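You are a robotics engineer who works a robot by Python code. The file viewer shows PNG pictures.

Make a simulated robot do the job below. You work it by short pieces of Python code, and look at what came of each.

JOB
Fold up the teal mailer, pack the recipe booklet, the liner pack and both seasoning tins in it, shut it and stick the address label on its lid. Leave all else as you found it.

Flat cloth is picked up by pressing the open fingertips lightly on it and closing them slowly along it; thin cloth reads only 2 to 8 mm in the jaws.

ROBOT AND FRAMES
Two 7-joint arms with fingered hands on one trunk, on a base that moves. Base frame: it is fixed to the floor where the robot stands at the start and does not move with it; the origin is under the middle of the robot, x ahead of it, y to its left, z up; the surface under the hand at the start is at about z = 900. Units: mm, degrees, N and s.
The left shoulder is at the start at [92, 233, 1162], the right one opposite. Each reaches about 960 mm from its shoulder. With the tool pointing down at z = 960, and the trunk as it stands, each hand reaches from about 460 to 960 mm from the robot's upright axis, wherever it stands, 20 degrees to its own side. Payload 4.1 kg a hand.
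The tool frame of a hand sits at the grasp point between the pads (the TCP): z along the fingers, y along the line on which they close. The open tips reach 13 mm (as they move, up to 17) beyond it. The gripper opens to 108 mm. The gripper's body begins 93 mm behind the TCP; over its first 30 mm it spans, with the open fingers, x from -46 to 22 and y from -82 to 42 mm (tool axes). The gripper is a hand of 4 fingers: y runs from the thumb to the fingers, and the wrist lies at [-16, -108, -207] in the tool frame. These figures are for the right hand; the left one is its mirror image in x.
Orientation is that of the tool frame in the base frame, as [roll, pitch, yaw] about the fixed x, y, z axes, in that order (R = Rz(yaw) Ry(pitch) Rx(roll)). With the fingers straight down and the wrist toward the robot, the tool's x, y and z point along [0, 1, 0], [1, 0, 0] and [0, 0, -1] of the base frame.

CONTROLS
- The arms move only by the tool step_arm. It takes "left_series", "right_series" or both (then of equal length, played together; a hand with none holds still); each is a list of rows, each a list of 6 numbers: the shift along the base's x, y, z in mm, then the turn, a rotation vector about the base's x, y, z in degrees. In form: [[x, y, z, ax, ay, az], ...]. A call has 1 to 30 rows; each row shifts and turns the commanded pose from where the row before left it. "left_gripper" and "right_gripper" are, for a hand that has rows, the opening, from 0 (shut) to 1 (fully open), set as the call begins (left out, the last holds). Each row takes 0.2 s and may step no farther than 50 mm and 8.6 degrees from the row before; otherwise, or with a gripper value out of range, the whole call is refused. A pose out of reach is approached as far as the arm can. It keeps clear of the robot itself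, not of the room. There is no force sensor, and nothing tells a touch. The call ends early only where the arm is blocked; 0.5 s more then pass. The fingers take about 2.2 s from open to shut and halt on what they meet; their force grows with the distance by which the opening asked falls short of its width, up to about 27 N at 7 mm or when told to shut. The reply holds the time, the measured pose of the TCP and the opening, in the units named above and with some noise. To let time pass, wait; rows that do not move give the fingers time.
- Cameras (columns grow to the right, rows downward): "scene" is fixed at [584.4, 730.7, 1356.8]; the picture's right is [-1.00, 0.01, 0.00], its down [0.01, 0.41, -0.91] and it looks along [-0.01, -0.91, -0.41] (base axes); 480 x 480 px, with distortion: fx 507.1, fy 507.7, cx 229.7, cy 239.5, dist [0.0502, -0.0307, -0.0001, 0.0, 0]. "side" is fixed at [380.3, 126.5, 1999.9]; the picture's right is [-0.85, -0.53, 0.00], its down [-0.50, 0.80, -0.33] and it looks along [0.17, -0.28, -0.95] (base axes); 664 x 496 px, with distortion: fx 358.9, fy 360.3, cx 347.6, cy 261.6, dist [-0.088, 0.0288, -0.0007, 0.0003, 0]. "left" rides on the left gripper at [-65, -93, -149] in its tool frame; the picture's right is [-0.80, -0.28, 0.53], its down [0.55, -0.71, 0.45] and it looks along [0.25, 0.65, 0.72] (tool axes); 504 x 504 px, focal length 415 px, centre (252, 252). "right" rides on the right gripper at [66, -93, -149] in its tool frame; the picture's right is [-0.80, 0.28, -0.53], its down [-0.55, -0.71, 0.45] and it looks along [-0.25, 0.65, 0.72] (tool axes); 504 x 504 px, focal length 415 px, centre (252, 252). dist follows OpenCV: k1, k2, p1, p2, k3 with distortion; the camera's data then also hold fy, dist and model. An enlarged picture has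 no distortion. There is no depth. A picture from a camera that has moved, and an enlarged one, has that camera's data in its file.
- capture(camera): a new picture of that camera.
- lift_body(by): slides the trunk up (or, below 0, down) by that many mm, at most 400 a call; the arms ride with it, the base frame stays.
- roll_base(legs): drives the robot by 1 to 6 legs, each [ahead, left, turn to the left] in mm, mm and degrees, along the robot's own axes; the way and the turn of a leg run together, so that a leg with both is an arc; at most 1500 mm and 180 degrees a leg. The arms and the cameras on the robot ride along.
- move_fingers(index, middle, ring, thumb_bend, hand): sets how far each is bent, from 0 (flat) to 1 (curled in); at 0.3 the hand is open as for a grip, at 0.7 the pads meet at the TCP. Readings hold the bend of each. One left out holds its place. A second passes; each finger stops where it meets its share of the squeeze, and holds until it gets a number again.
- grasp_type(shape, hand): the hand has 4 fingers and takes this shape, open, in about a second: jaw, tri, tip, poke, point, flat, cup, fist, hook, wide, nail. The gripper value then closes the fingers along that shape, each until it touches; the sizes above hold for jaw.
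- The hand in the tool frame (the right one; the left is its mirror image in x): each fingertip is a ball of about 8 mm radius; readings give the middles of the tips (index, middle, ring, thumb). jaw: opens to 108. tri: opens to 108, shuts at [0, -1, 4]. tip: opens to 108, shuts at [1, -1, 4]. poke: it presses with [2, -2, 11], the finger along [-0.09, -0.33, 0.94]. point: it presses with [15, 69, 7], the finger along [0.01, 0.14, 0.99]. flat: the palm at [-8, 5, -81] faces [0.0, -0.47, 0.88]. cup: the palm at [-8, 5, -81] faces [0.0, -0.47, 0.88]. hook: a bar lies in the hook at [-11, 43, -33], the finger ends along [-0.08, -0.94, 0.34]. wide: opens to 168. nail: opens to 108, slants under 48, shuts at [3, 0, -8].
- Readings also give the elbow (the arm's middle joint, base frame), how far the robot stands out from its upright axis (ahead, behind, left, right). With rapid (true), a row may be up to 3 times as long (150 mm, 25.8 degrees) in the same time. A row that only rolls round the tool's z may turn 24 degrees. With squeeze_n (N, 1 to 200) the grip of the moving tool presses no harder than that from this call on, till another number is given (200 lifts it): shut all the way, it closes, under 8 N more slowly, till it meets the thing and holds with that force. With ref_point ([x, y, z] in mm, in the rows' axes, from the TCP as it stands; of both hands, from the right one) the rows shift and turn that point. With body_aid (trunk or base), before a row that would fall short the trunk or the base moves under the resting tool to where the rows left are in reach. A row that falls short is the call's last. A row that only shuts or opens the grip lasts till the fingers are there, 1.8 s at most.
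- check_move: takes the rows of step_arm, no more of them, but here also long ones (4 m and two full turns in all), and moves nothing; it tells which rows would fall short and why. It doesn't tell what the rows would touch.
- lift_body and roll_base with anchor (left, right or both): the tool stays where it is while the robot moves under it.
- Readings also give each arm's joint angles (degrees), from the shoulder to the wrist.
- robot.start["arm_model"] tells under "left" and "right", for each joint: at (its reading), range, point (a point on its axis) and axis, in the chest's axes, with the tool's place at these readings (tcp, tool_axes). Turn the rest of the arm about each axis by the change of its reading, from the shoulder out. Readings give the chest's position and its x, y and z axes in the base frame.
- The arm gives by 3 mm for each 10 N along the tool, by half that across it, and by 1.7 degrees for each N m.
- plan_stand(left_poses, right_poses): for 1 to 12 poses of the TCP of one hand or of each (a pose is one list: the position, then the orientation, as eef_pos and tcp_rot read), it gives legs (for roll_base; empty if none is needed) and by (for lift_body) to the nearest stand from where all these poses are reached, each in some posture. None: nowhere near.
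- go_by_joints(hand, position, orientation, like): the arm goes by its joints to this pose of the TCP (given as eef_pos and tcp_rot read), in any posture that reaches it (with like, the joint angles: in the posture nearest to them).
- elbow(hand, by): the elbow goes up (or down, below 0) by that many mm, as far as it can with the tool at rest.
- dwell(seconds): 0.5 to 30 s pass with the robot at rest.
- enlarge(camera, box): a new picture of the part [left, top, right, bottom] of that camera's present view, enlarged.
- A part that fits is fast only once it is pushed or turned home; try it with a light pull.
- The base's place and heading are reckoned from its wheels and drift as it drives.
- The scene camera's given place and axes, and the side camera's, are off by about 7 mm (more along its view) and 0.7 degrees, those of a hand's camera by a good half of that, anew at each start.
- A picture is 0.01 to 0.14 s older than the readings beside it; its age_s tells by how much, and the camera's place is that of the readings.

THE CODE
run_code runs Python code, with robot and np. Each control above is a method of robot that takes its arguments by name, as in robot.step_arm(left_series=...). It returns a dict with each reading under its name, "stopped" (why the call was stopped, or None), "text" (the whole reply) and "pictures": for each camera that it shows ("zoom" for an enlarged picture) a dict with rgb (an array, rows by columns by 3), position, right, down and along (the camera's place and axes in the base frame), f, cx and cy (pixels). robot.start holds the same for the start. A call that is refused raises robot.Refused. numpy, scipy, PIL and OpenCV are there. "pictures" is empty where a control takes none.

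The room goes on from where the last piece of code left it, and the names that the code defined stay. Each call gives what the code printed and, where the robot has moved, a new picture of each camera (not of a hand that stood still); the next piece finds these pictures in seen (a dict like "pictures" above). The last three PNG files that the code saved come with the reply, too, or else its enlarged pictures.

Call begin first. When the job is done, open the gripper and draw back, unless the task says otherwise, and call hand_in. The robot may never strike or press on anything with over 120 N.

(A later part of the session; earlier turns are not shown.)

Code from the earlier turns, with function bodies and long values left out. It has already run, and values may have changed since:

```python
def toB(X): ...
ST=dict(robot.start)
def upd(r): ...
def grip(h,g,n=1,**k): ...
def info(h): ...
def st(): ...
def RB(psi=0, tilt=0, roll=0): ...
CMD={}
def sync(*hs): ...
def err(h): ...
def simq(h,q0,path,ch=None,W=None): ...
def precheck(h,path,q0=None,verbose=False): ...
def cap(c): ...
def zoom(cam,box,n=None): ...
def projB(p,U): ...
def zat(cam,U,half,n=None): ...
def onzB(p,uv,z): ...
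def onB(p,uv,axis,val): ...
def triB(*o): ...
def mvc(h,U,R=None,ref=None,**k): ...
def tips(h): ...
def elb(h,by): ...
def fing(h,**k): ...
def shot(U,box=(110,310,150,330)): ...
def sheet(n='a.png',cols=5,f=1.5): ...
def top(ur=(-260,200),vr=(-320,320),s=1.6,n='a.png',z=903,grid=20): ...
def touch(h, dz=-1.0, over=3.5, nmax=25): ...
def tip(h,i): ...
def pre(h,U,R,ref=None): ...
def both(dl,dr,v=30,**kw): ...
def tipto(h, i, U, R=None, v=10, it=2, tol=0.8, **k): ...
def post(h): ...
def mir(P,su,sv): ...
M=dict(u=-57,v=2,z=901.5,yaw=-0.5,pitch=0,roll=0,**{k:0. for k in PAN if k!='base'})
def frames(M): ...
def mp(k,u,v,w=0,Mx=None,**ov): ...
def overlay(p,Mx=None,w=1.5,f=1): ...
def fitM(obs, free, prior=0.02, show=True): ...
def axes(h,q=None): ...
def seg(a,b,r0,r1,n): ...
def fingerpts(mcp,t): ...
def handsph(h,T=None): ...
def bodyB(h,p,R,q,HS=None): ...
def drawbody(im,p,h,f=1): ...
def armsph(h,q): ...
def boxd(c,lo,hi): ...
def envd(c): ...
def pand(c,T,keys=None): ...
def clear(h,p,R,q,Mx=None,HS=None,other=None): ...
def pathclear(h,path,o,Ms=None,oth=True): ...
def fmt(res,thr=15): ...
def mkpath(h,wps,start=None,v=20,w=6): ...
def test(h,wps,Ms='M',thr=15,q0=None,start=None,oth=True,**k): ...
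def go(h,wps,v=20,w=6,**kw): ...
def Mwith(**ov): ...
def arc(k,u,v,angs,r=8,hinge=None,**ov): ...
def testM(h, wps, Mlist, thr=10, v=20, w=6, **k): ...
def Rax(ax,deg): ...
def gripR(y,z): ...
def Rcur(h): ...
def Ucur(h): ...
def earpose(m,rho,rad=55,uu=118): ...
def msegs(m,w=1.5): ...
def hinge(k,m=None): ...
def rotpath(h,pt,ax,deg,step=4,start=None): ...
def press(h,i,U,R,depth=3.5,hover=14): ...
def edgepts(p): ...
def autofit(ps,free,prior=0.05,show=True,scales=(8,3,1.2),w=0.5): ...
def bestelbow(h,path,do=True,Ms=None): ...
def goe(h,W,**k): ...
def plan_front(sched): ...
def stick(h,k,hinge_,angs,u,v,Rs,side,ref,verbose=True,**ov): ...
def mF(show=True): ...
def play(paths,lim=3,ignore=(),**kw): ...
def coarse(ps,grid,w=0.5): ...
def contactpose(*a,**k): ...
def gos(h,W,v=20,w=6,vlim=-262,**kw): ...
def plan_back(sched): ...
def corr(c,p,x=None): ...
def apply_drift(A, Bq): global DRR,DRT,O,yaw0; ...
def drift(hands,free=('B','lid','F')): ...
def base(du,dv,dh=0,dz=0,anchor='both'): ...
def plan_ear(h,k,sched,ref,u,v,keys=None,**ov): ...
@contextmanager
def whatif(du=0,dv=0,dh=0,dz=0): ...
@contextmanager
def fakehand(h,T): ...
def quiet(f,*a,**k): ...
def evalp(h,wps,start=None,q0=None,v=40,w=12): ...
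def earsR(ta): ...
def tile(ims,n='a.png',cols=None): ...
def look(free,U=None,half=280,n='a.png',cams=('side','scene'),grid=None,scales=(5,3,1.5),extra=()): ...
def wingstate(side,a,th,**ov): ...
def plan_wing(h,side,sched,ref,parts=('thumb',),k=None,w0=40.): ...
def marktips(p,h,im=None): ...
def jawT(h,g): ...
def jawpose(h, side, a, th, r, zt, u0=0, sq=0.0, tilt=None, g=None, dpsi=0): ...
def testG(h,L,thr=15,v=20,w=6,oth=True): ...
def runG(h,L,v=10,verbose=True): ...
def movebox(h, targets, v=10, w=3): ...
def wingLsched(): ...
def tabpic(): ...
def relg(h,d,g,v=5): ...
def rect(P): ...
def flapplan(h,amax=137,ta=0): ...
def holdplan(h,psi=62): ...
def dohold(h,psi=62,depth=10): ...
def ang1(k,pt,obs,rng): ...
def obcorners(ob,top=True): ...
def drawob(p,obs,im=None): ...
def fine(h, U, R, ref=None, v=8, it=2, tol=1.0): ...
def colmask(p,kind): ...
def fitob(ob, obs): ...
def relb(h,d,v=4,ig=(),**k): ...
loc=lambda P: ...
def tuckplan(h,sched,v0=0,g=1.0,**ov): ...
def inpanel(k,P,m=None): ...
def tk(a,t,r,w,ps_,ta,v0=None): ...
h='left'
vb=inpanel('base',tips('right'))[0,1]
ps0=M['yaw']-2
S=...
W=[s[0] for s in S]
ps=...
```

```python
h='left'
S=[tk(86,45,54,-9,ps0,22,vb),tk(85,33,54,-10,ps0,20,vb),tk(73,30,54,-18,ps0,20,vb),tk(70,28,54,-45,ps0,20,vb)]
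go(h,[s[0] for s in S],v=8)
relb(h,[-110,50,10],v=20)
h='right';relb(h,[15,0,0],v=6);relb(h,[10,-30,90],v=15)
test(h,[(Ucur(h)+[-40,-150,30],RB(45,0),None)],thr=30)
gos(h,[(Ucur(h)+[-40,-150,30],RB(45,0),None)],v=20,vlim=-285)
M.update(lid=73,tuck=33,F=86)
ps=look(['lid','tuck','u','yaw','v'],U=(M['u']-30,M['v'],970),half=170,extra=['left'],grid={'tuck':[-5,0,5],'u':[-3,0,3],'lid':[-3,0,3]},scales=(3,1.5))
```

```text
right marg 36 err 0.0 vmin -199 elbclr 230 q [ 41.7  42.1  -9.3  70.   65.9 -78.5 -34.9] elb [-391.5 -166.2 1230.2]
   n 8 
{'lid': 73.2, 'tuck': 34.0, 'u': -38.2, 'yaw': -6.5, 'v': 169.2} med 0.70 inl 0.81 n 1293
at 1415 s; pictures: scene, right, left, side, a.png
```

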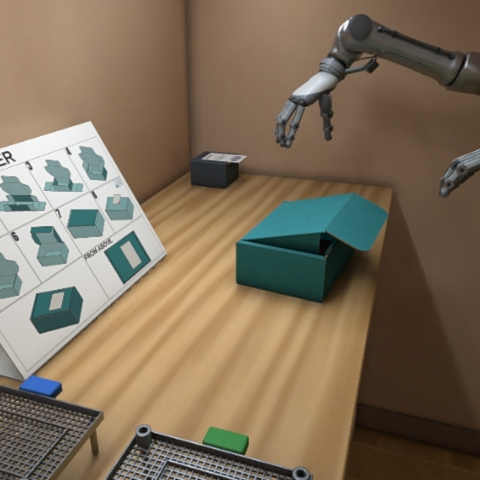

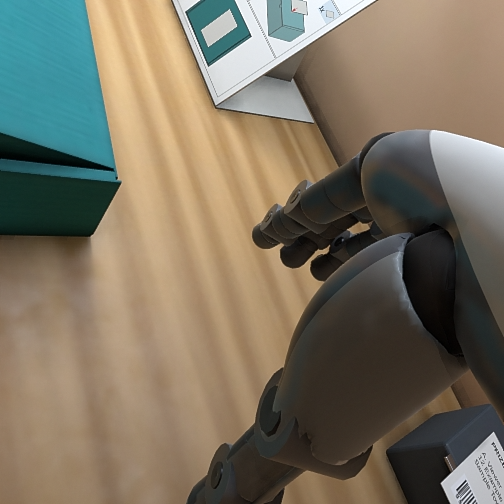

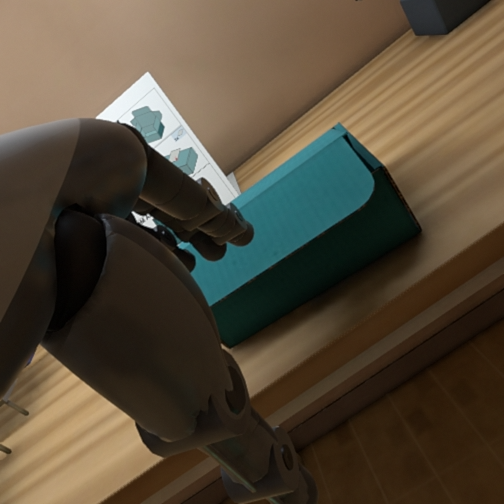

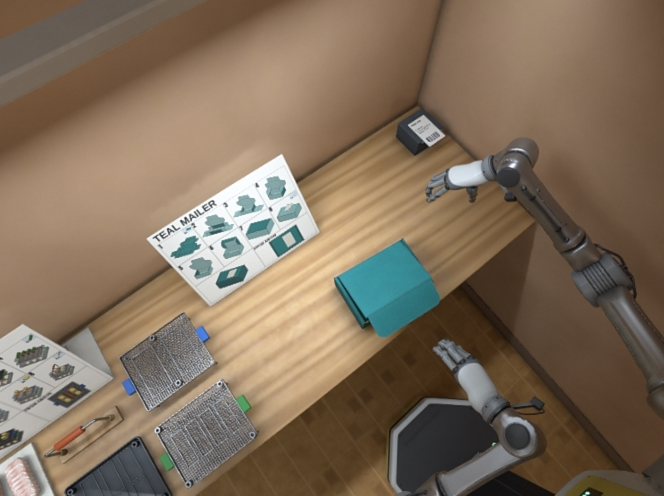

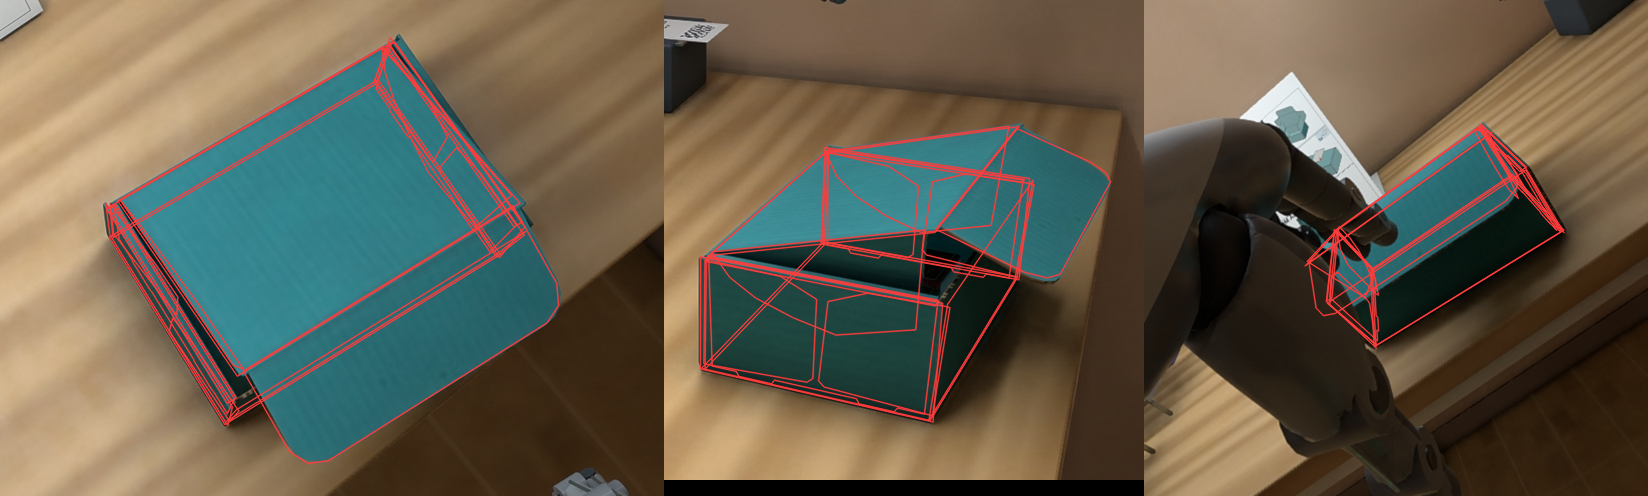

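```python
M['F']=90;autofit(ps[:2],['u','v','yaw','lid','tuck','F','B'],scales=(2,1))
h='left';refp=np.array([0,-0.5,3.5])
def pinchplan(ps_,v0=20,r=62,dta=0):
    L=[];a0,t0=M['lid'],M['tuck']
    for a,t,ta in[(a0,t0,80),(60,35,76),(45,37,70),(32,42,65),(22,52,62),(16,66,65),(13,80,70),(12,92,76),(12,105,82)]:
        m=Mwith(lid=a,tuck=t);L.append(((mp('tuck',322+r,v0,0,Mx=m),RB(M['yaw']+ps_,ta+dta),refp),m))
    P0,R0,_=L[0][0];A=[(P0-R0[:,2]*70,R0,refp)]
    return A,[l[0] for l in L],[l[1] for l in L]
for dz in(0,-120,-240):
  with whatif(0,0,0,dz):
    for ps_ in(0,-15,-30):
      A,W,Ms=pinchplan(ps_)
      with fakehand(h,jawT(h,0.03)):
        print(dz,ps_);b=bestelbow(h,mkpath(h,A+W),do=False);testM(h,A+W,[Mwith()]+Ms,thr=15)
```

```text
{'u': -37.8, 'v': 169.5, 'yaw': -6.6, 'lid': 73.0, 'tuck': 32.5, 'F': 90.5, 'B': 90.5} med 0.31 inl 0.80 n 1024
  whatif left err 0 [  23.    3.  -77.  118.  -33. -101.   66.] elb [-540.  506. 1056.]
  whatif right err 0 [ 42.  42.  -9.  70.  66. -79. -35.] elb [-392. -166. 1230.]
0 0
left elbow by -21 marg 20 env 40
left marg 18 err 0.1 vmin 219 elbclr 146 q [ 47.3   7.3 -79.5  55.4 -80.  -74.8 131.4] elb [-403.5  510.4 1149.9]
   n 31 idx-tuck:-9@16 ring-tuck:-9@19 mid-tuck:-9@16 thumb-tuck:-7@28
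0 -15
left elbow by -21 marg 20 env 40
left marg 20 err 0.1 vmin 225 elbclr 155 q [ 48.1  14.3 -78.6  58.6 -90.5 -64.  146. ] elb [-395.3  555.1 1162. ]
   n 31 idx-tuck:-9@22 mid-tuck:-9@16 ring-tuck:-9@22 thumb-tuck:-7@28
0 -30
left elbow by 24 marg 5 env 40
left marg 5 err 0.1 vmin 229 elbclr 162 q [  50.8   18.8  -77.8   56.7 -105.3  -57.1  167.3] elb [-382.4  580.9 1183.2]
   n 32 mid-tuck:-9@17 idx-tuck:-9@17 ring-tuck:-9@22 thumb-tuck:-7@29
  whatif left err 0 [  26.  -10.  -67.  125.  -36. -113.   46.] elb [-529.  416.  955.]
  whatif right err 0 [ 49.  47.  -7.  75.  69. -88. -28.] elb [-372. -179. 1161.]
-120 0
left elbow by -6 marg 4 env 40
left marg 7 err 0.1 vmin 219 elbclr 128 q [ 47.8  11.5 -67.4  74.6 -77.5 -66.3 113.2] elb [-393.9  538.  1041.4]
   n 31 idx-tuck:-9@16 ring-tuck:-9@19 mid-tuck:-9@16 thumb-tuck:-7@28
-120 -15
left elbow by -6 marg 4 env 40
left marg 8 err 0.2 vmin 225 elbclr 128 q [ 44.5  17.  -60.3  77.2 -89.8 -47.7 128.5] elb [-405.9  579.  1035.3]
   n 31 idx-tuck:-9@22 mid-tuck:-9@16 ring-tuck:-9@22 thumb-tuck:-7@28
-120 -30
left elbow by -6 marg 2 env 40
left marg 8 err 0.2 vmin 229 elbclr 131 q [  43.9   21.   -52.2   76.1 -114.2  -32.4  158.6] elb [-407.   607.5 1043. ]
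   n 32 mid-tuck:-9@17 idx-tuck:-9@17 ring-tuck:-9@22 thumb-tuck:-7@29
  whatif left err 19 [  31.  -20.  -59.  129.  -41. -113.   31.] elb [-518.  351.  868.]
  whatif right err 0 [ 60.  50.  -7.  72.  72. -97. -24.] elb [-346. -177. 1111.]
-240 0
left elbow by 0 marg -70 env 39
left marg 2 err 17.0 vmin 222 elbclr 110 q [ 48.2   8.6 -53.3  86.  -71.6 -56.7  93.6] elb [-389.4  520.8  925.6]
   n 31 idx-tuck:-9@16 ring-tuck:-9@19 mid-tuck:-9@16 thumb-tuck:-7@28
-240 -15
left elbow by 0 marg -70 env 31
left marg 2 err 15.1 vmin 231 elbclr 109 q [ 37.9   4.5 -35.7  87.9 -83.3 -24.8 100.3] elb [-436.3  512.2  879.2]
   n 31 idx-tuck:-9@22 mid-tuck:-9@16 ring-tuck:-9@22 thumb-tuck:-7@28
-240 -30
left elbow by 0 marg -70 env 29
left marg 2 err 15.3 vmin 235 elbclr 100 q [ 32.4  -5.4 -22.   88.  -52.    3.9  64.1] elb [-470.7  458.2  858.4]
   n 32 mid-tuck:-9@17 idx-tuck:-9@17 ring-tuck:-9@22 thumb-tuck:-7@29
at 1415 s; pictures: none, as the robot has not moved
```

```python
h='left';A,W,Ms=pinchplan(-3,v0=5)
r_=[CMD['right']];o_=simq('right',ST['right_joint angles'],r_)
print([fmt(pathclear('right',r_,o_,m,False),40) for m in Ms])
grip(h,0.42,n=2);sync(h)
testM(h,A+W[:1],[Mwith()]*2,thr=15)
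go(h,A,v=20);print(fine(h,*W[0],v=8))
print(inpanel('tuck',tips(h))-[322,0,0])
ps=look([],U=(M['u']-70,M['v'],1000),half=150,extra=['left'])
```

```text
['', '', '', '', '', '', '', '', '']
left marg 18 err 0.0 vmin 220 elbclr 201 q [ 35.8   8.  -87.5  60.1 -86.3 -82.9 131.4] elb [-466.1  528.  1094.8]
   n 15 thumb-tuck:14@13
[0.9 0.8 2.1]
[[ 47.6  -5.  -26.2]
 [ 47.6  13.6 -25.1]
 [ 51.3  30.8 -27.2]
 [ 76.2   7.7  29. ]]
at 1423 s; pictures: scene, left, side, a.png
```

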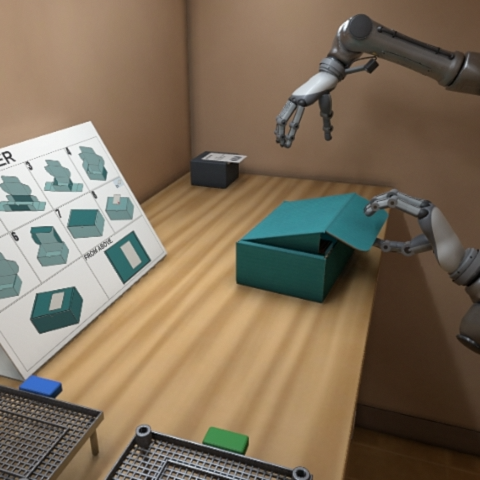

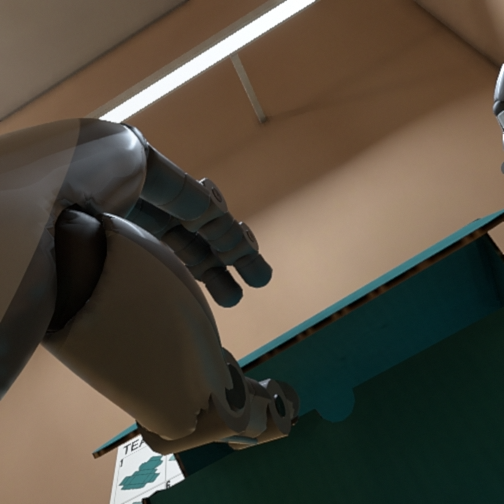

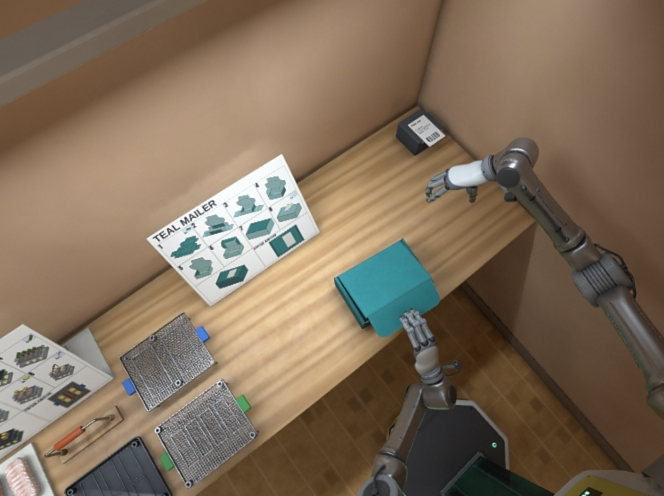

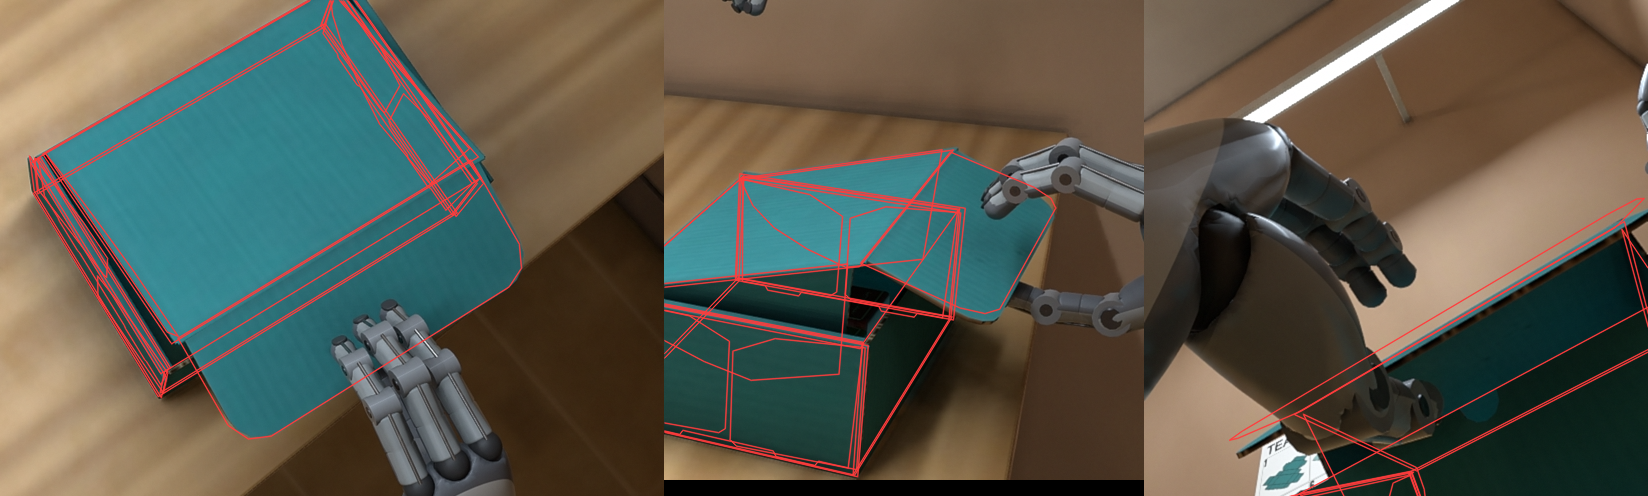

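```python
autofit(ps,['lid','tuck'],scales=(6,3,1.5))
A,W,Ms=pinchplan(-3,v0=5,r=59)
go(h,W[:1],v=5);grip(h,0.0,n=1,squeeze_n=12);upd(robot.dwell(seconds=1.0));info(h);print(inpanel('tuck',tips(h))-[322,0,0])
go(h,W[1:3],v=8);print(err(h));info(h)
M.update(lid=45,tuck=37)
ps=look(['lid','tuck','u','yaw','v'],U=(M['u']-30,M['v'],1020),half=190,extra=['left'],scales=(4,2,1.2));print(inpanel('tuck',tips(h))-[322,0,0])
```

```text
{'lid': 73.2, 'tuck': 33.4} med 0.77 inl 0.69 n 1019
left [327.3, -114.2, 1013.0] [99.9, -0.3, 60.2] w 4.1 jaw [0.7, 0.71, 0.71, 0.66] [[-8.8, 5.1, 3.8], [9.7, 5.3, 3.1], [27.7, 4.0, 0.8], [-1.2, -11.7, 1.9]]
[[55.2 -5.2 -4.2]
 [54.7 13.3 -4.5]
 [56.3 31.4 -4.1]
 [64.1  2.8 10. ]]
(array([ 2.4, -3.5, -1.3]), array([ 0.1, -0. , -0.2]))
left [360.6, -132.9, 1104.0] [110.0, -0.1, 60.4] w 1.9 jaw [0.71, 0.71, 0.71, 0.67] [[-9.3, 2.7, 3.8], [10.1, 4.1, 3.1], [27.4, 1.9, -0.5], [-0.9, -10.9, 1.4]]
{'lid': 47.9, 'tuck': 31.9, 'u': -31.6, 'yaw': -6.1, 'v': 168.1} med 0.38 inl 0.78 n 1003
[[57.5 -6.1 -5.5]
 [56.7 13.3 -7.3]
 [59.6 30.8 -6. ]
 [61.8  2.8  7.3]]
at 1431 s; pictures: scene, left, side, a.png
```

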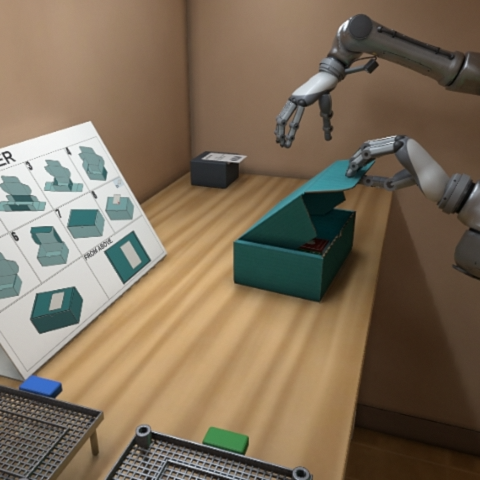

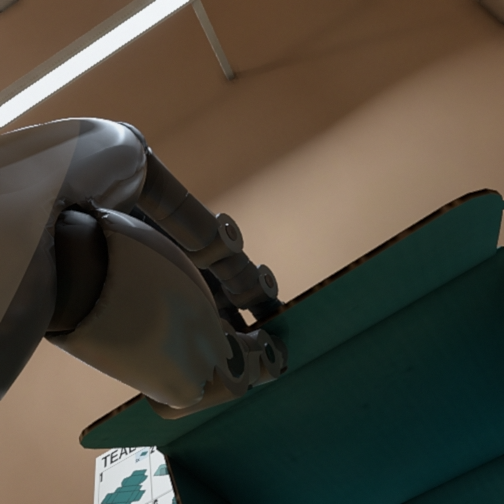

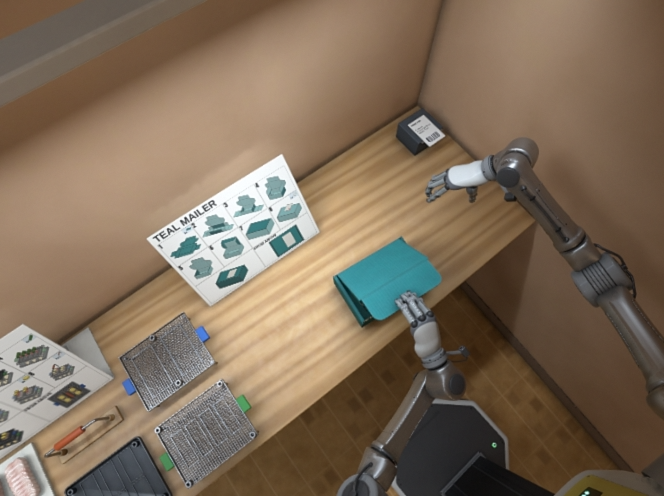

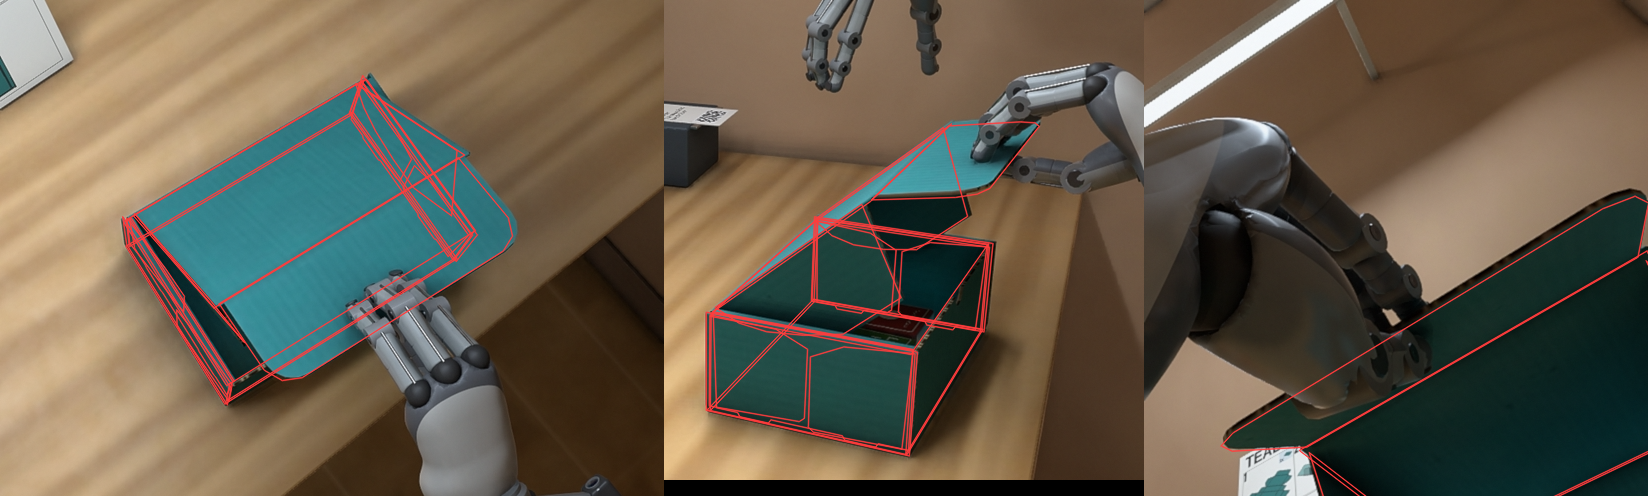

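```python
def pp(S,r=59,v0=5,ps_=-3):
    Ms=[Mwith(lid=a,tuck=t) for a,t,ta in S]
    return [(mp('tuck',322+r,v0,0,Mx=m),RB(M['yaw']+ps_,s[2]),refp) for m,s in zip(Ms,S)],Ms
cur=inpanel('tuck',toB(CMD[h][0]+CMD[h][1]@refp))[0]-[322,0,0];print(cur)
W,Ms=pp([(38,32,65),(26,32,60),(15,32,56),(6,33,53),(4,45,56),(4,60,62),(5,75,69),(7,90,76),(9,105,82)],r=cur[0],v0=cur[1])
testM(h,W,Ms,thr=15);print([fmt(pathclear('right',r_,o_,m,False),40) for m in Ms])
go(h,W[:4],v=10);print(err(h))
M.update(lid=6,tuck=33)
ps=look(['lid','tuck','u','yaw','v','B'],U=(M['u']+10,M['v'],1040),half=200,extra=['left'],scales=(4,2,1.2));print(inpanel('tuck',tips(h))-[322,0,0])
```

```text
[60.7  6.6 -3.4]
left marg 29 err 0.1 vmin 216 elbclr 148 q [ 49.1   6.  -79.4  52.5 -80.7 -72.3 134.3] elb [-395.1  500.2 1157.3]
   n 17 thumb-tuck:-9@14 ring-tuck:-6@9 idx-tuck:-6@16 mid-tuck:-5@16
['', '', '', '', '', '', '', '', '']
(array([ 2.9, -2.8, -1.4]), array([ 0.1, -0.2, -0.2]))
{'lid': 10.8, 'tuck': 35.1, 'u': -32.2, 'yaw': -5.8, 'v': 167.9, 'B': 87.0} med 0.65 inl 0.72 n 1099
[[59.1 -5.2 -7.4]
 [59.3 14.2 -9.5]
 [61.8 31.4 -8.7]
 [58.7  3.9  6. ]]
at 1435 s; pictures: scene, left, side, a.png
```

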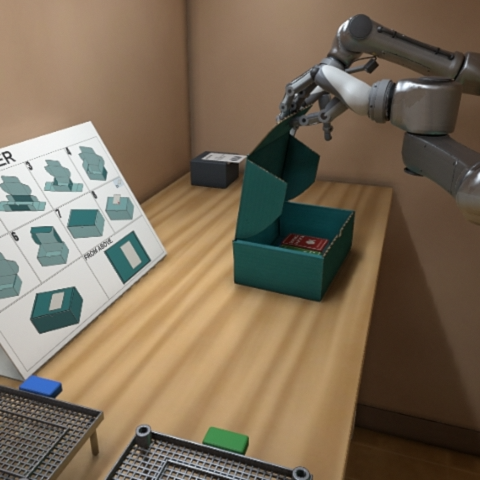

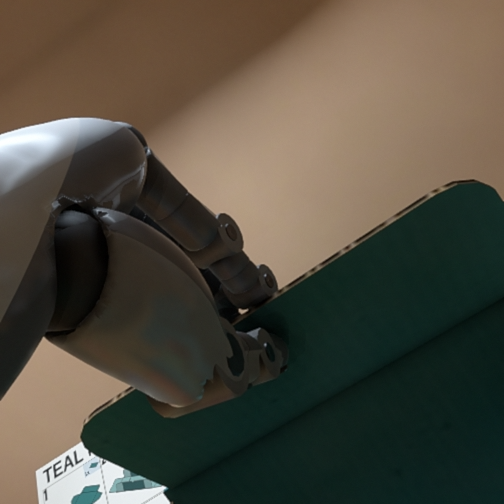

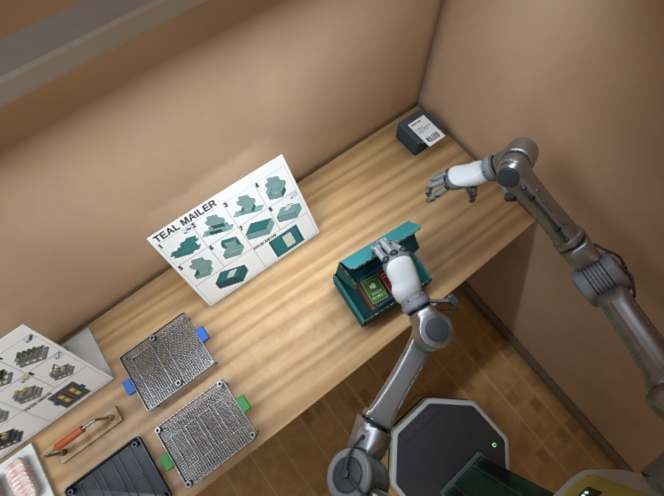

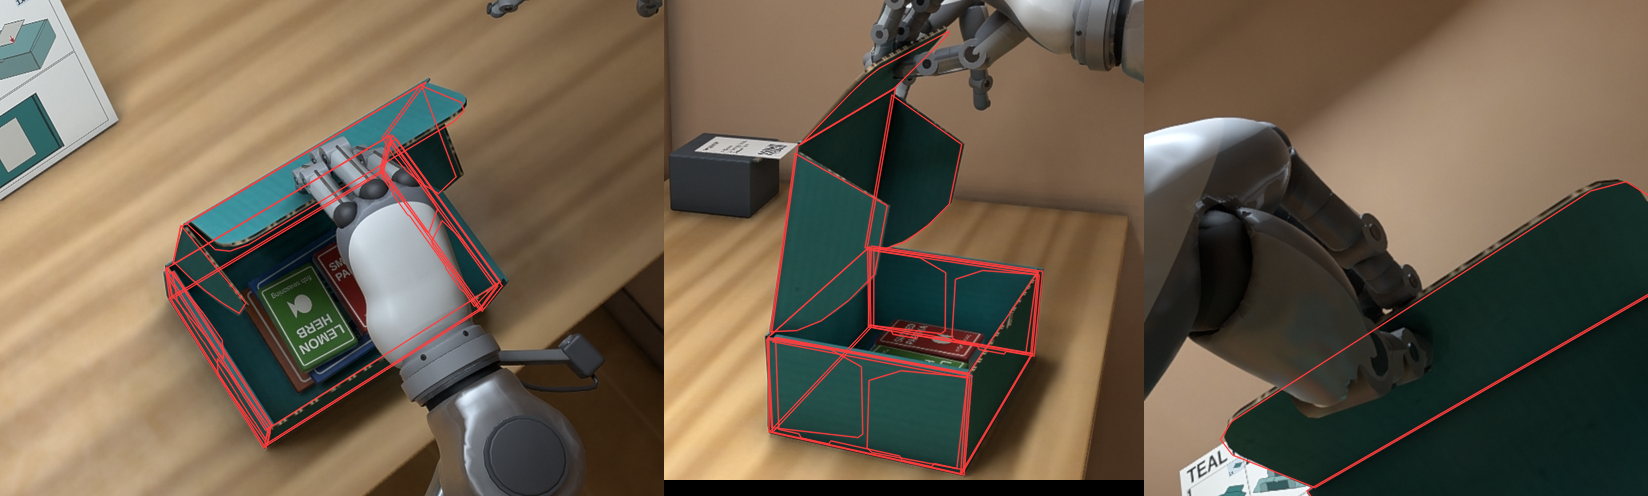

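```python
cur=inpanel('tuck',toB(CMD[h][0]+CMD[h][1]@refp))[0]-[322,0,0];print(cur)
W,Ms=pp([(8,46,56),(7,60,62),(8,75,69),(9,90,76)],r=cur[0],v0=cur[1])
go(h,W,v=8);print(err(h));info(h)
M.update(lid=9,tuck=87)
ps=look(['lid','tuck','u','yaw','v','B'],U=(M['u']+10,M['v'],1040),half=200,extra=['left'],grid={'tuck':[-10,-5,0,5]},scales=(4,2,1.2));print(inpanel('tuck',tips(h))-[322,0,0])
```

```text
[61.7  6.7 -3.3]
(array([ 0.5, -2.6,  0.5]), array([-0.1, -0.2, -0.4]))
left [452.4, -176.8, 1137.4] [103.8, 0.1, 61.0] w 0.0 jaw [0.7, 0.71, 0.72, 0.67] [[-9.3, 2.7, 3.8], [9.6, 2.6, 2.7], [28.5, 2.0, -1.2], [-1.3, -11.0, 3.4]]
{'lid': 35.4, 'tuck': 74.6, 'u': -34.5, 'yaw': -5.1, 'v': 166.4, 'B': 69.5} med 0.68 inl 0.63 n 1126
[[58.8 -3.6 -6.2]
 [58.6 15.3 -6.4]
 [61.1 34.4 -6.7]
 [61.8  4.6  7. ]]
at 1437 s; pictures: scene, left, side, a.png
```

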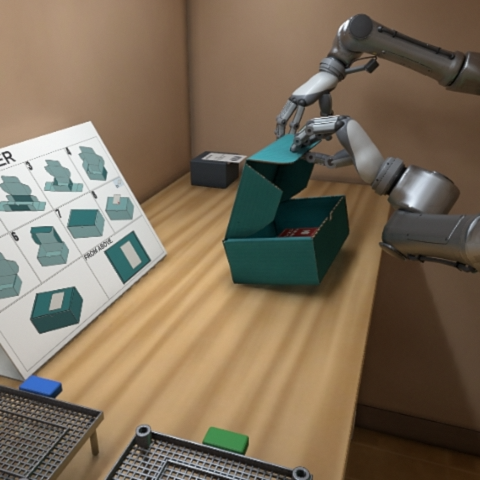

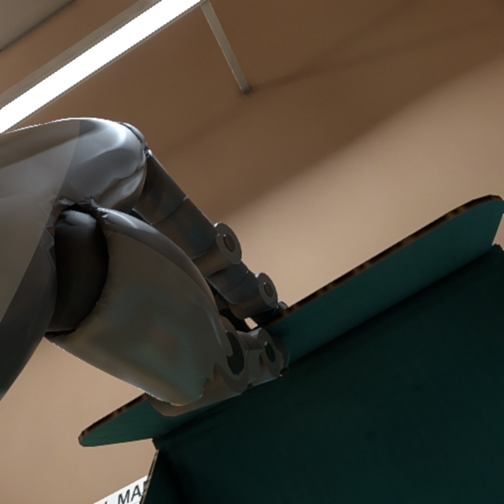

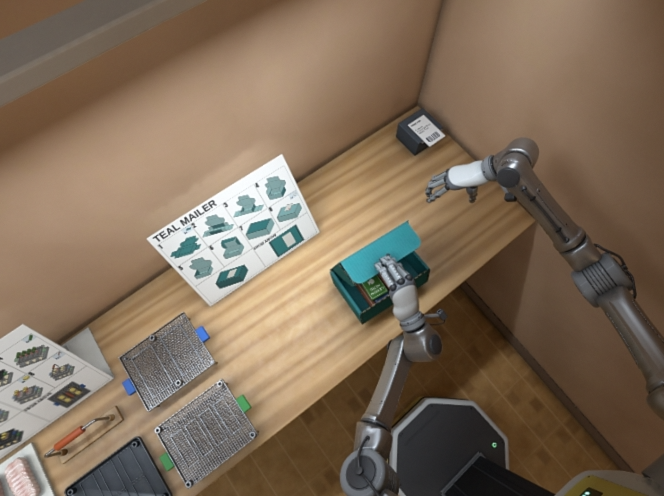

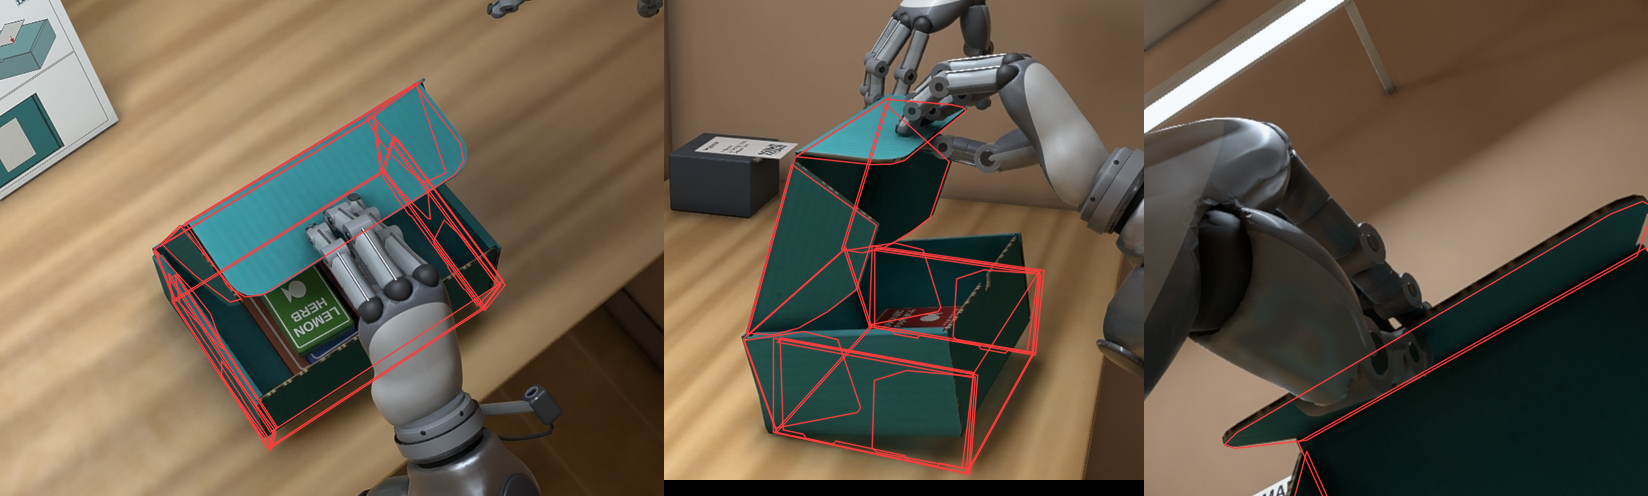

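```python
th=14.;c_,s_=np.cos(np.radians(th)),np.sin(np.radians(th))
M.update(B=86,pitch=th,z=901.5+82*s_,lid=33,tuck=75);M['u']=-33+82*(1-c_)
autofit(ps[:2],['u','v','z','yaw','pitch','lid','tuck'],scales=(6,3,1.5,1))
tile([overlay(p) for p in ps],'a.png');print(mp('base',80.5,0),mp('base',-80.5,0))
```

```text
{'u': -29.8, 'v': 168.4, 'z': 920.1, 'yaw': -5.1, 'pitch': 12.6, 'lid': 30.8, 'tuck': 76.4} med 0.49 inl 0.78 n 917
[ 48.4 161.4 902.5] [-108.1  175.5  937.6]
at 1437 s; pictures: a.png
```

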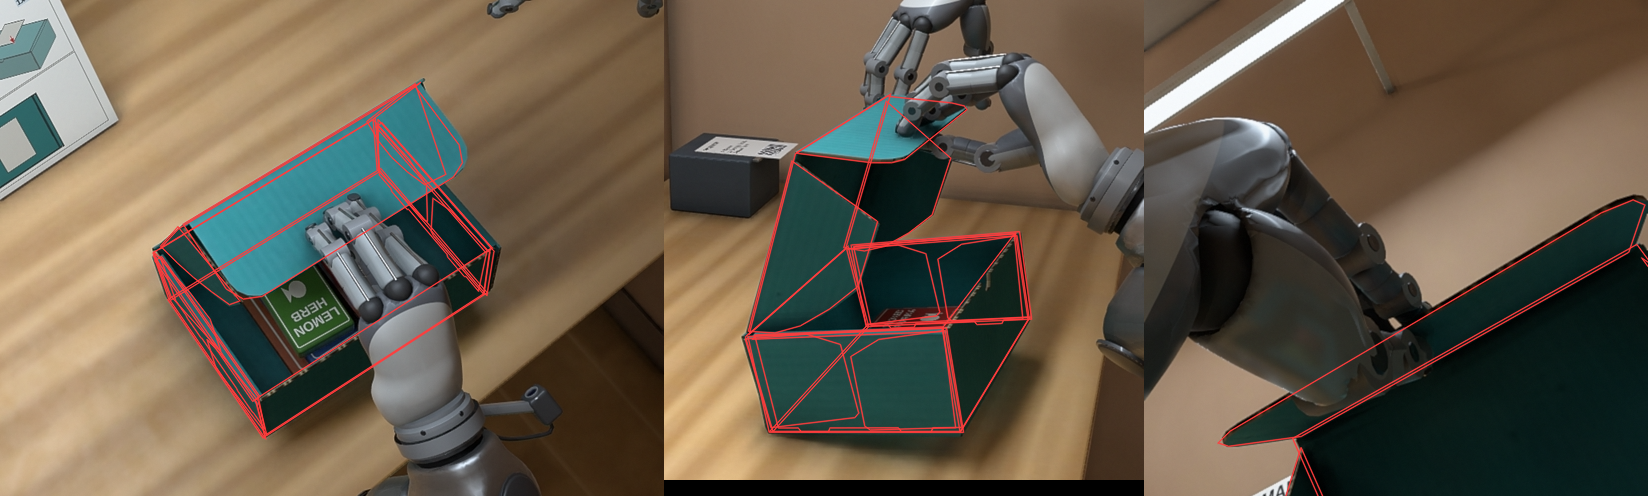

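```python
cur=inpanel('tuck',toB(CMD[h][0]+CMD[h][1]@refp))[0]-[322,0,0];print(cur)
E=mp('base',80.5,0);M0=dict(M)
def pitched(p,**ov):
    m=Mwith(pitch=p,**ov);d=E-mp('base',80.5,0,Mx=m)
    for k,x in zip('uvz',d): m[k]+=x
    return m
Ms=[pitched(p,lid=a,tuck=t) for p,a,t in[(9,31,76),(6,31.5,75.5),(3,32,75),(0,33,74),(0,36,73)]]
W=[(mp('tuck',322+cur[0],cur[1],cur[2]*0.7,Mx=m),RB(-8.8,ta),refp) for m,ta in zip(Ms,(77,78,79,80,81))]
testM(h,W,Ms,thr=15)
go(h,W,v=4);print(err(h));info(h)
M.update(Ms[-1]);M['z']=901.5
ps=look(['lid','tuck','u','yaw','v','B'],U=(M['u']+10,M['v'],1020),half=200,extra=['left'],scales=(4,2,1.2));print(inpanel('tuck',tips(h))-[322,0,0])
```

```text
[58.8  5.9 -0.6]
left marg 32 err 0.0 vmin 219 elbclr 146 q [ 44.7   9.1 -80.9  63.4 -80.6 -75.7 127.1] elb [-414.7  524.8 1136.5]
   n 5 idx-tuck:-6@4 mid-tuck:-6@4 ring-tuck:-5@0 thumb-tuck:-0@4
(array([-0.7, -1.2, -1.5]), array([-0.1, -0.4, -0.3]))
left [396.5, -149.4, 1104.6] [98.6, 0.0, 61.1] w 0.0 jaw [0.7, 0.71, 0.71, 0.68] [[-9.3, 2.7, 3.8], [9.6, 2.6, 2.7], [27.6, 2.5, -1.3], [0.3, -12.1, 2.5]]
{'lid': 41.9, 'tuck': 67.6, 'u': -26.7, 'yaw': -5.3, 'v': 168.3, 'B': 83.2} med 0.20 inl 0.77 n 1051
[[59.5 -5.1 -6.1]
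 [59.4 13.9 -6.1]
 [62.  32.1 -7.2]
 [65.5  4.7  7.4]]
at 1442 s; pictures: scene, left, side, a.png
```

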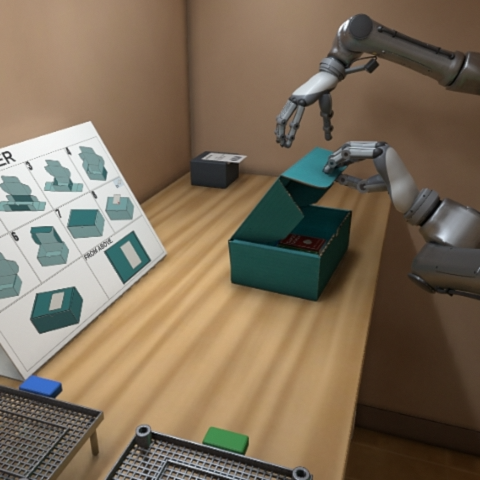

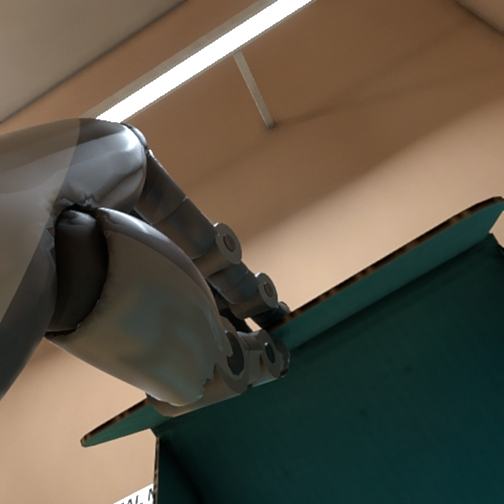

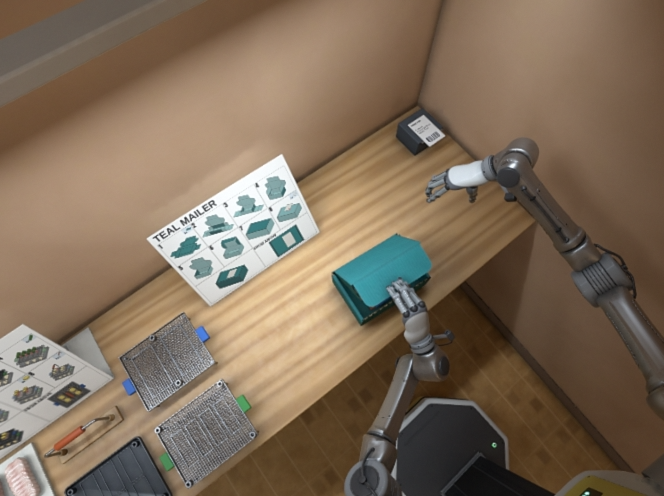

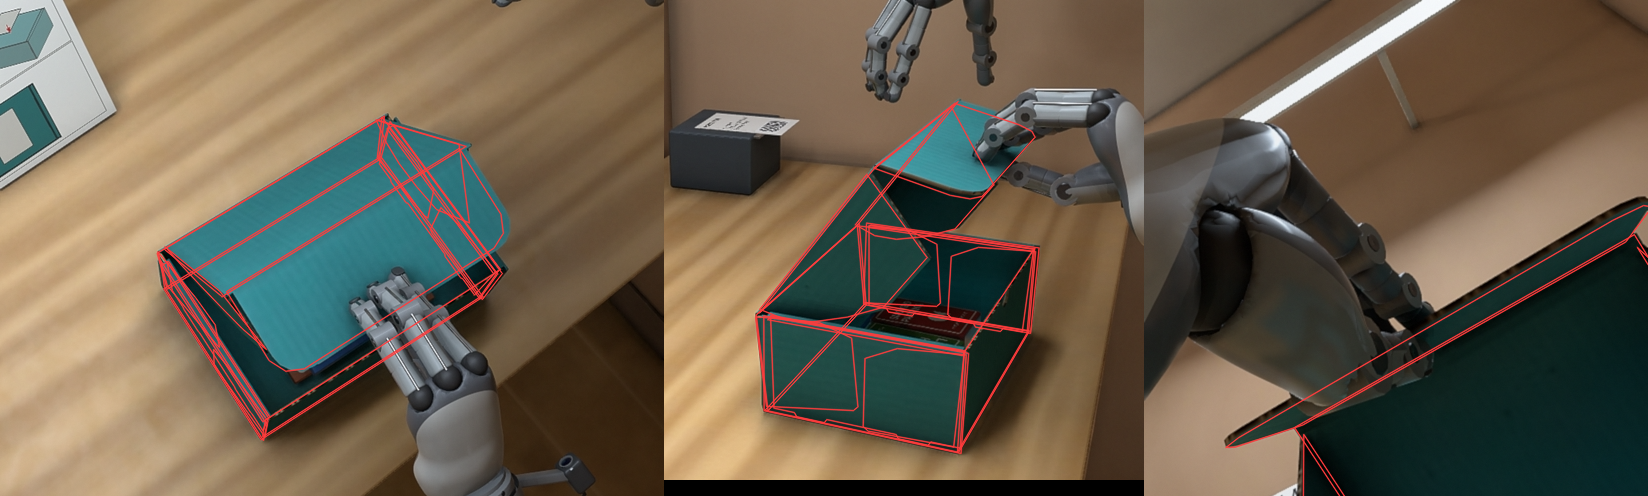

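```python
autofit(ps[:2],['u','v','yaw','lid','tuck','B','F'],scales=(2,1))
h='right';ref=tip(h,0);ml=[Mwith(lid=a,tuck=t) for a,t in[(42,68),(44,95),(28,60)]]
for ps_ in(57,66,75):
  for ta in(-20,-8):
    for v0 in(-40,-65):
      R=RB(ps_+M['yaw'],ta,0)
      P,who,w=contactpose(h,Mwith(),'B',80.5+55,v0,R,ref,['B'],w0=80.,parts=['idx','mid','ring'])
      Wr=[(P+[15,-40,60],R,ref),(P+[12,0,0],R,ref),(P,R,ref)]
      path=mkpath(h,Wr);m,E_,vmin,ze,o=precheck(h,path)
      print(ps_,ta,np.round(loc(P)),who,'marg %.0f err %.0f'%(m,E_),np.round(o[-1][0]),' | '.join(fmt({k:x for k,x in pathclear(h,path[-1:],o[-1:],mm).items() if k[0] not in('idx','mid')},22) for mm in ml))
```

```text
{'u': -26.7, 'v': 168.3, 'yaw': -5.3, 'lid': 41.8, 'tuck': 59.7, 'B': 83.2, 'F': 89.7} med 0.24 inl 0.72 n 846
57 -20 [ 99. -40. 955.] idx-B marg 1 err 1 [ 74.  11. -10.   3.  40. -64. -51.] thumb-lid:0@0 thumb-DR:0@0 thumb-R1:18@0 thumb-R2:18@0 thumb-BR:20@0 | thumb-lid:1@0 thumb-DR:1@0 thumb-R1:18@0 thumb-R2:18@0 thumb-BR:20@0 | thumb-DR:-11@0 thumb-lid:-11@0 cam-tuck:-2@0 palm-lid:13@0 palm-DR:13@0 palm-tuck:14@0 cam-lid:17@0 thumb-R1:18@0 thumb-R2:18@0 thumb-BR:20@0
57 -20 [ 99. -65. 955.] idx-B marg 2 err 2 [ 73.  13.   1.   4.  30. -66. -53.] thumb-DR:15@0 thumb-lid:15@0 | thumb-DR:18@0 thumb-lid:18@0 | cam-tuck:-1@0 thumb-DR:1@0 thumb-lid:1@0 palm-lid:16@0 palm-DR:17@0 cam-lid:20@0 palm-tuck:22@0
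57 -8 [103. -40. 954.] idx-B marg 37 err 0 [ 52.  23. -24.  49.  56. -68. -36.] thumb-lid:-2@0 thumb-DR:-2@0 cam-tuck:6@0 cam-lid:8@0 thumb-R1:15@0 cam-DR:15@0 thumb-R2:15@0 thumb-BR:17@0 thumb-R3:21@0 | thumb-DR:-0@0 thumb-lid:-0@0 cam-lid:8@0 cam-tuck:10@0 cam-DR:15@0 thumb-R1:15@0 thumb-R2:15@0 thumb-BR:17@0 thumb-R3:21@0 | thumb-DR:-13@0 thumb-lid:-13@0 cam-tuck:-8@0 palm-DR:0@0 palm-lid:0@0 palm-tuck:11@0 thumb-R1:15@0 thumb-R2:15@0 thumb-BR:17@0 cam-lid:18@0 cam-DR:20@0 thumb-R3:21@0 fore-tuck:22@0
57 -8 [103. -65. 954.] idx-B marg 37 err 0 [ 51.  25. -23.  50.  57. -69. -38.] thumb-lid:15@0 thumb-DR:15@0 | thumb-lid:17@0 thumb-DR:17@0 | thumb-lid:1@0 thumb-DR:1@0 palm-lid:5@0 palm-DR:7@0 cam-tuck:16@0
66 -20 [100. -40. 955.] idx-B marg 7 err 19 [ 71.  20. -65.  21.  91. -64. -49.] thumb-lid:11@0 thumb-DR:11@0 | thumb-lid:12@0 thumb-DR:12@0 | thumb-DR:-1@0 thumb-lid:-1@0 cam-tuck:-1@0 cam-lid:16@0 palm-lid:19@0
66 -20 [100. -65. 955.] idx-B marg 10 err 14 [ 70.  22. -64.  21.  91. -65. -52.]  |  | cam-tuck:8@0 thumb-DR:9@0 thumb-lid:9@0 palm-lid:19@0 cam-lid:19@0
66 -8 [103. -40. 954.] idx-B marg 19 err 2 [ 58.  24. -32.  37.  69. -67. -51.] thumb-DR:9@0 thumb-lid:9@0 cam-lid:13@0 cam-tuck:17@0 cam-DR:18@0 thumb-R1:20@0 thumb-R2:20@0 | thumb-lid:11@0 thumb-DR:11@0 cam-lid:15@0 cam-tuck:19@0 cam-DR:19@0 thumb-R1:20@0 thumb-R2:20@0 | thumb-DR:-3@0 thumb-lid:-3@0 cam-tuck:10@0 palm-lid:10@0 palm-DR:12@0 thumb-R1:20@0 thumb-R2:20@0
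66 -8 [103. -65. 954.] idx-B marg 18 err 2 [ 58.  27. -34.  38.  73. -66. -52.]  |  | palm-lid:10@0 thumb-DR:10@0 thumb-lid:10@0 palm-DR:11@0
75 -20 [100. -40. 955.] idx-B marg 24 err 19 [ 70.  22. -64.  26.  91. -65. -56.] thumb-DR:22@0 thumb-lid:22@0 |  | cam-tuck:4@0 cam-lid:9@0 thumb-DR:10@0 thumb-lid:10@0 cam-DR:16@0 palm-lid:21@0
75 -20 [100. -65. 955.] idx-B marg 3 err 19 [ 74.  15. -61.   5.  93. -67. -70.]  |  | thumb-DR:18@0 thumb-lid:18@0 cam-tuck:20@0 palm-lid:21@0 cam-lid:21@0
75 -8 [102. -40. 954.] idx-B marg 8 err 21 [ 70.  19. -49.  10.  93. -65. -74.] thumb-DR:20@0 thumb-lid:20@0 | thumb-DR:21@0 thumb-lid:21@0 | thumb-DR:8@0 thumb-lid:8@0 palm-lid:15@0
75 -8 [102. -65. 954.] idx-B marg 13 err 23 [ 68.  22. -49.  15.  93. -66. -73.]  |  | palm-lid:15@0 palm-DR:15@0 thumb-DR:18@0 thumb-lid:18@0
at 1442 s; pictures: none, as the robot has not moved
```

```python
def tfrom(P):
    q=inpanel('lid',P)[0];return np.degrees(np.arctan2(q[2],q[0]-322)),np.hypot(q[2],q[0]-322),q[1]
def pinchpt(h='left'):
    T=tips(h);return (T[3]+(T[0]+T[1])/2)/2
print(tfrom(pinchpt()));M['tuck']=tfrom(pinchpt())[0]
h='right';ref=tip(h,0);Rr=RB(63+M['yaw'],-8,0)
Pb,who,w=contactpose(h,Mwith(),'B',80.5+52,-62,Rr,ref,['B'],w0=80.,parts=['idx','mid','ring']);print(loc(Pb),who)
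Wr=[(Pb+[15,-45,70],Rr,ref),(Pb+[12,-5,0],Rr,ref)]
test(h,Wr,thr=25)
gos(h,Wr,v=15,vlim=-285);print(fine(h,Pb+[-2,0,0],Rr,ref,v=3))
ps=look([],U=(M['u']+20,M['v']-20,1000),half=190,extra=['right'])
```

```text
(np.float64(68.31229104556185), np.float64(62.56733006009637), np.float64(4.568906822250566))
[103.5 -62.  951.1] idx-B
right marg 24 err 0.1 vmin -182 elbclr 231 q [ 61.7  21.6 -25.1  25.5  65.3 -65.6 -56.6] elb [-299.8   -1.6 1273. ]
   n 12 idx-lid:12@11 idx-B:12@11
[0.1 2.5 0.7]
at 1448 s; pictures: scene, right, side, a.png
```

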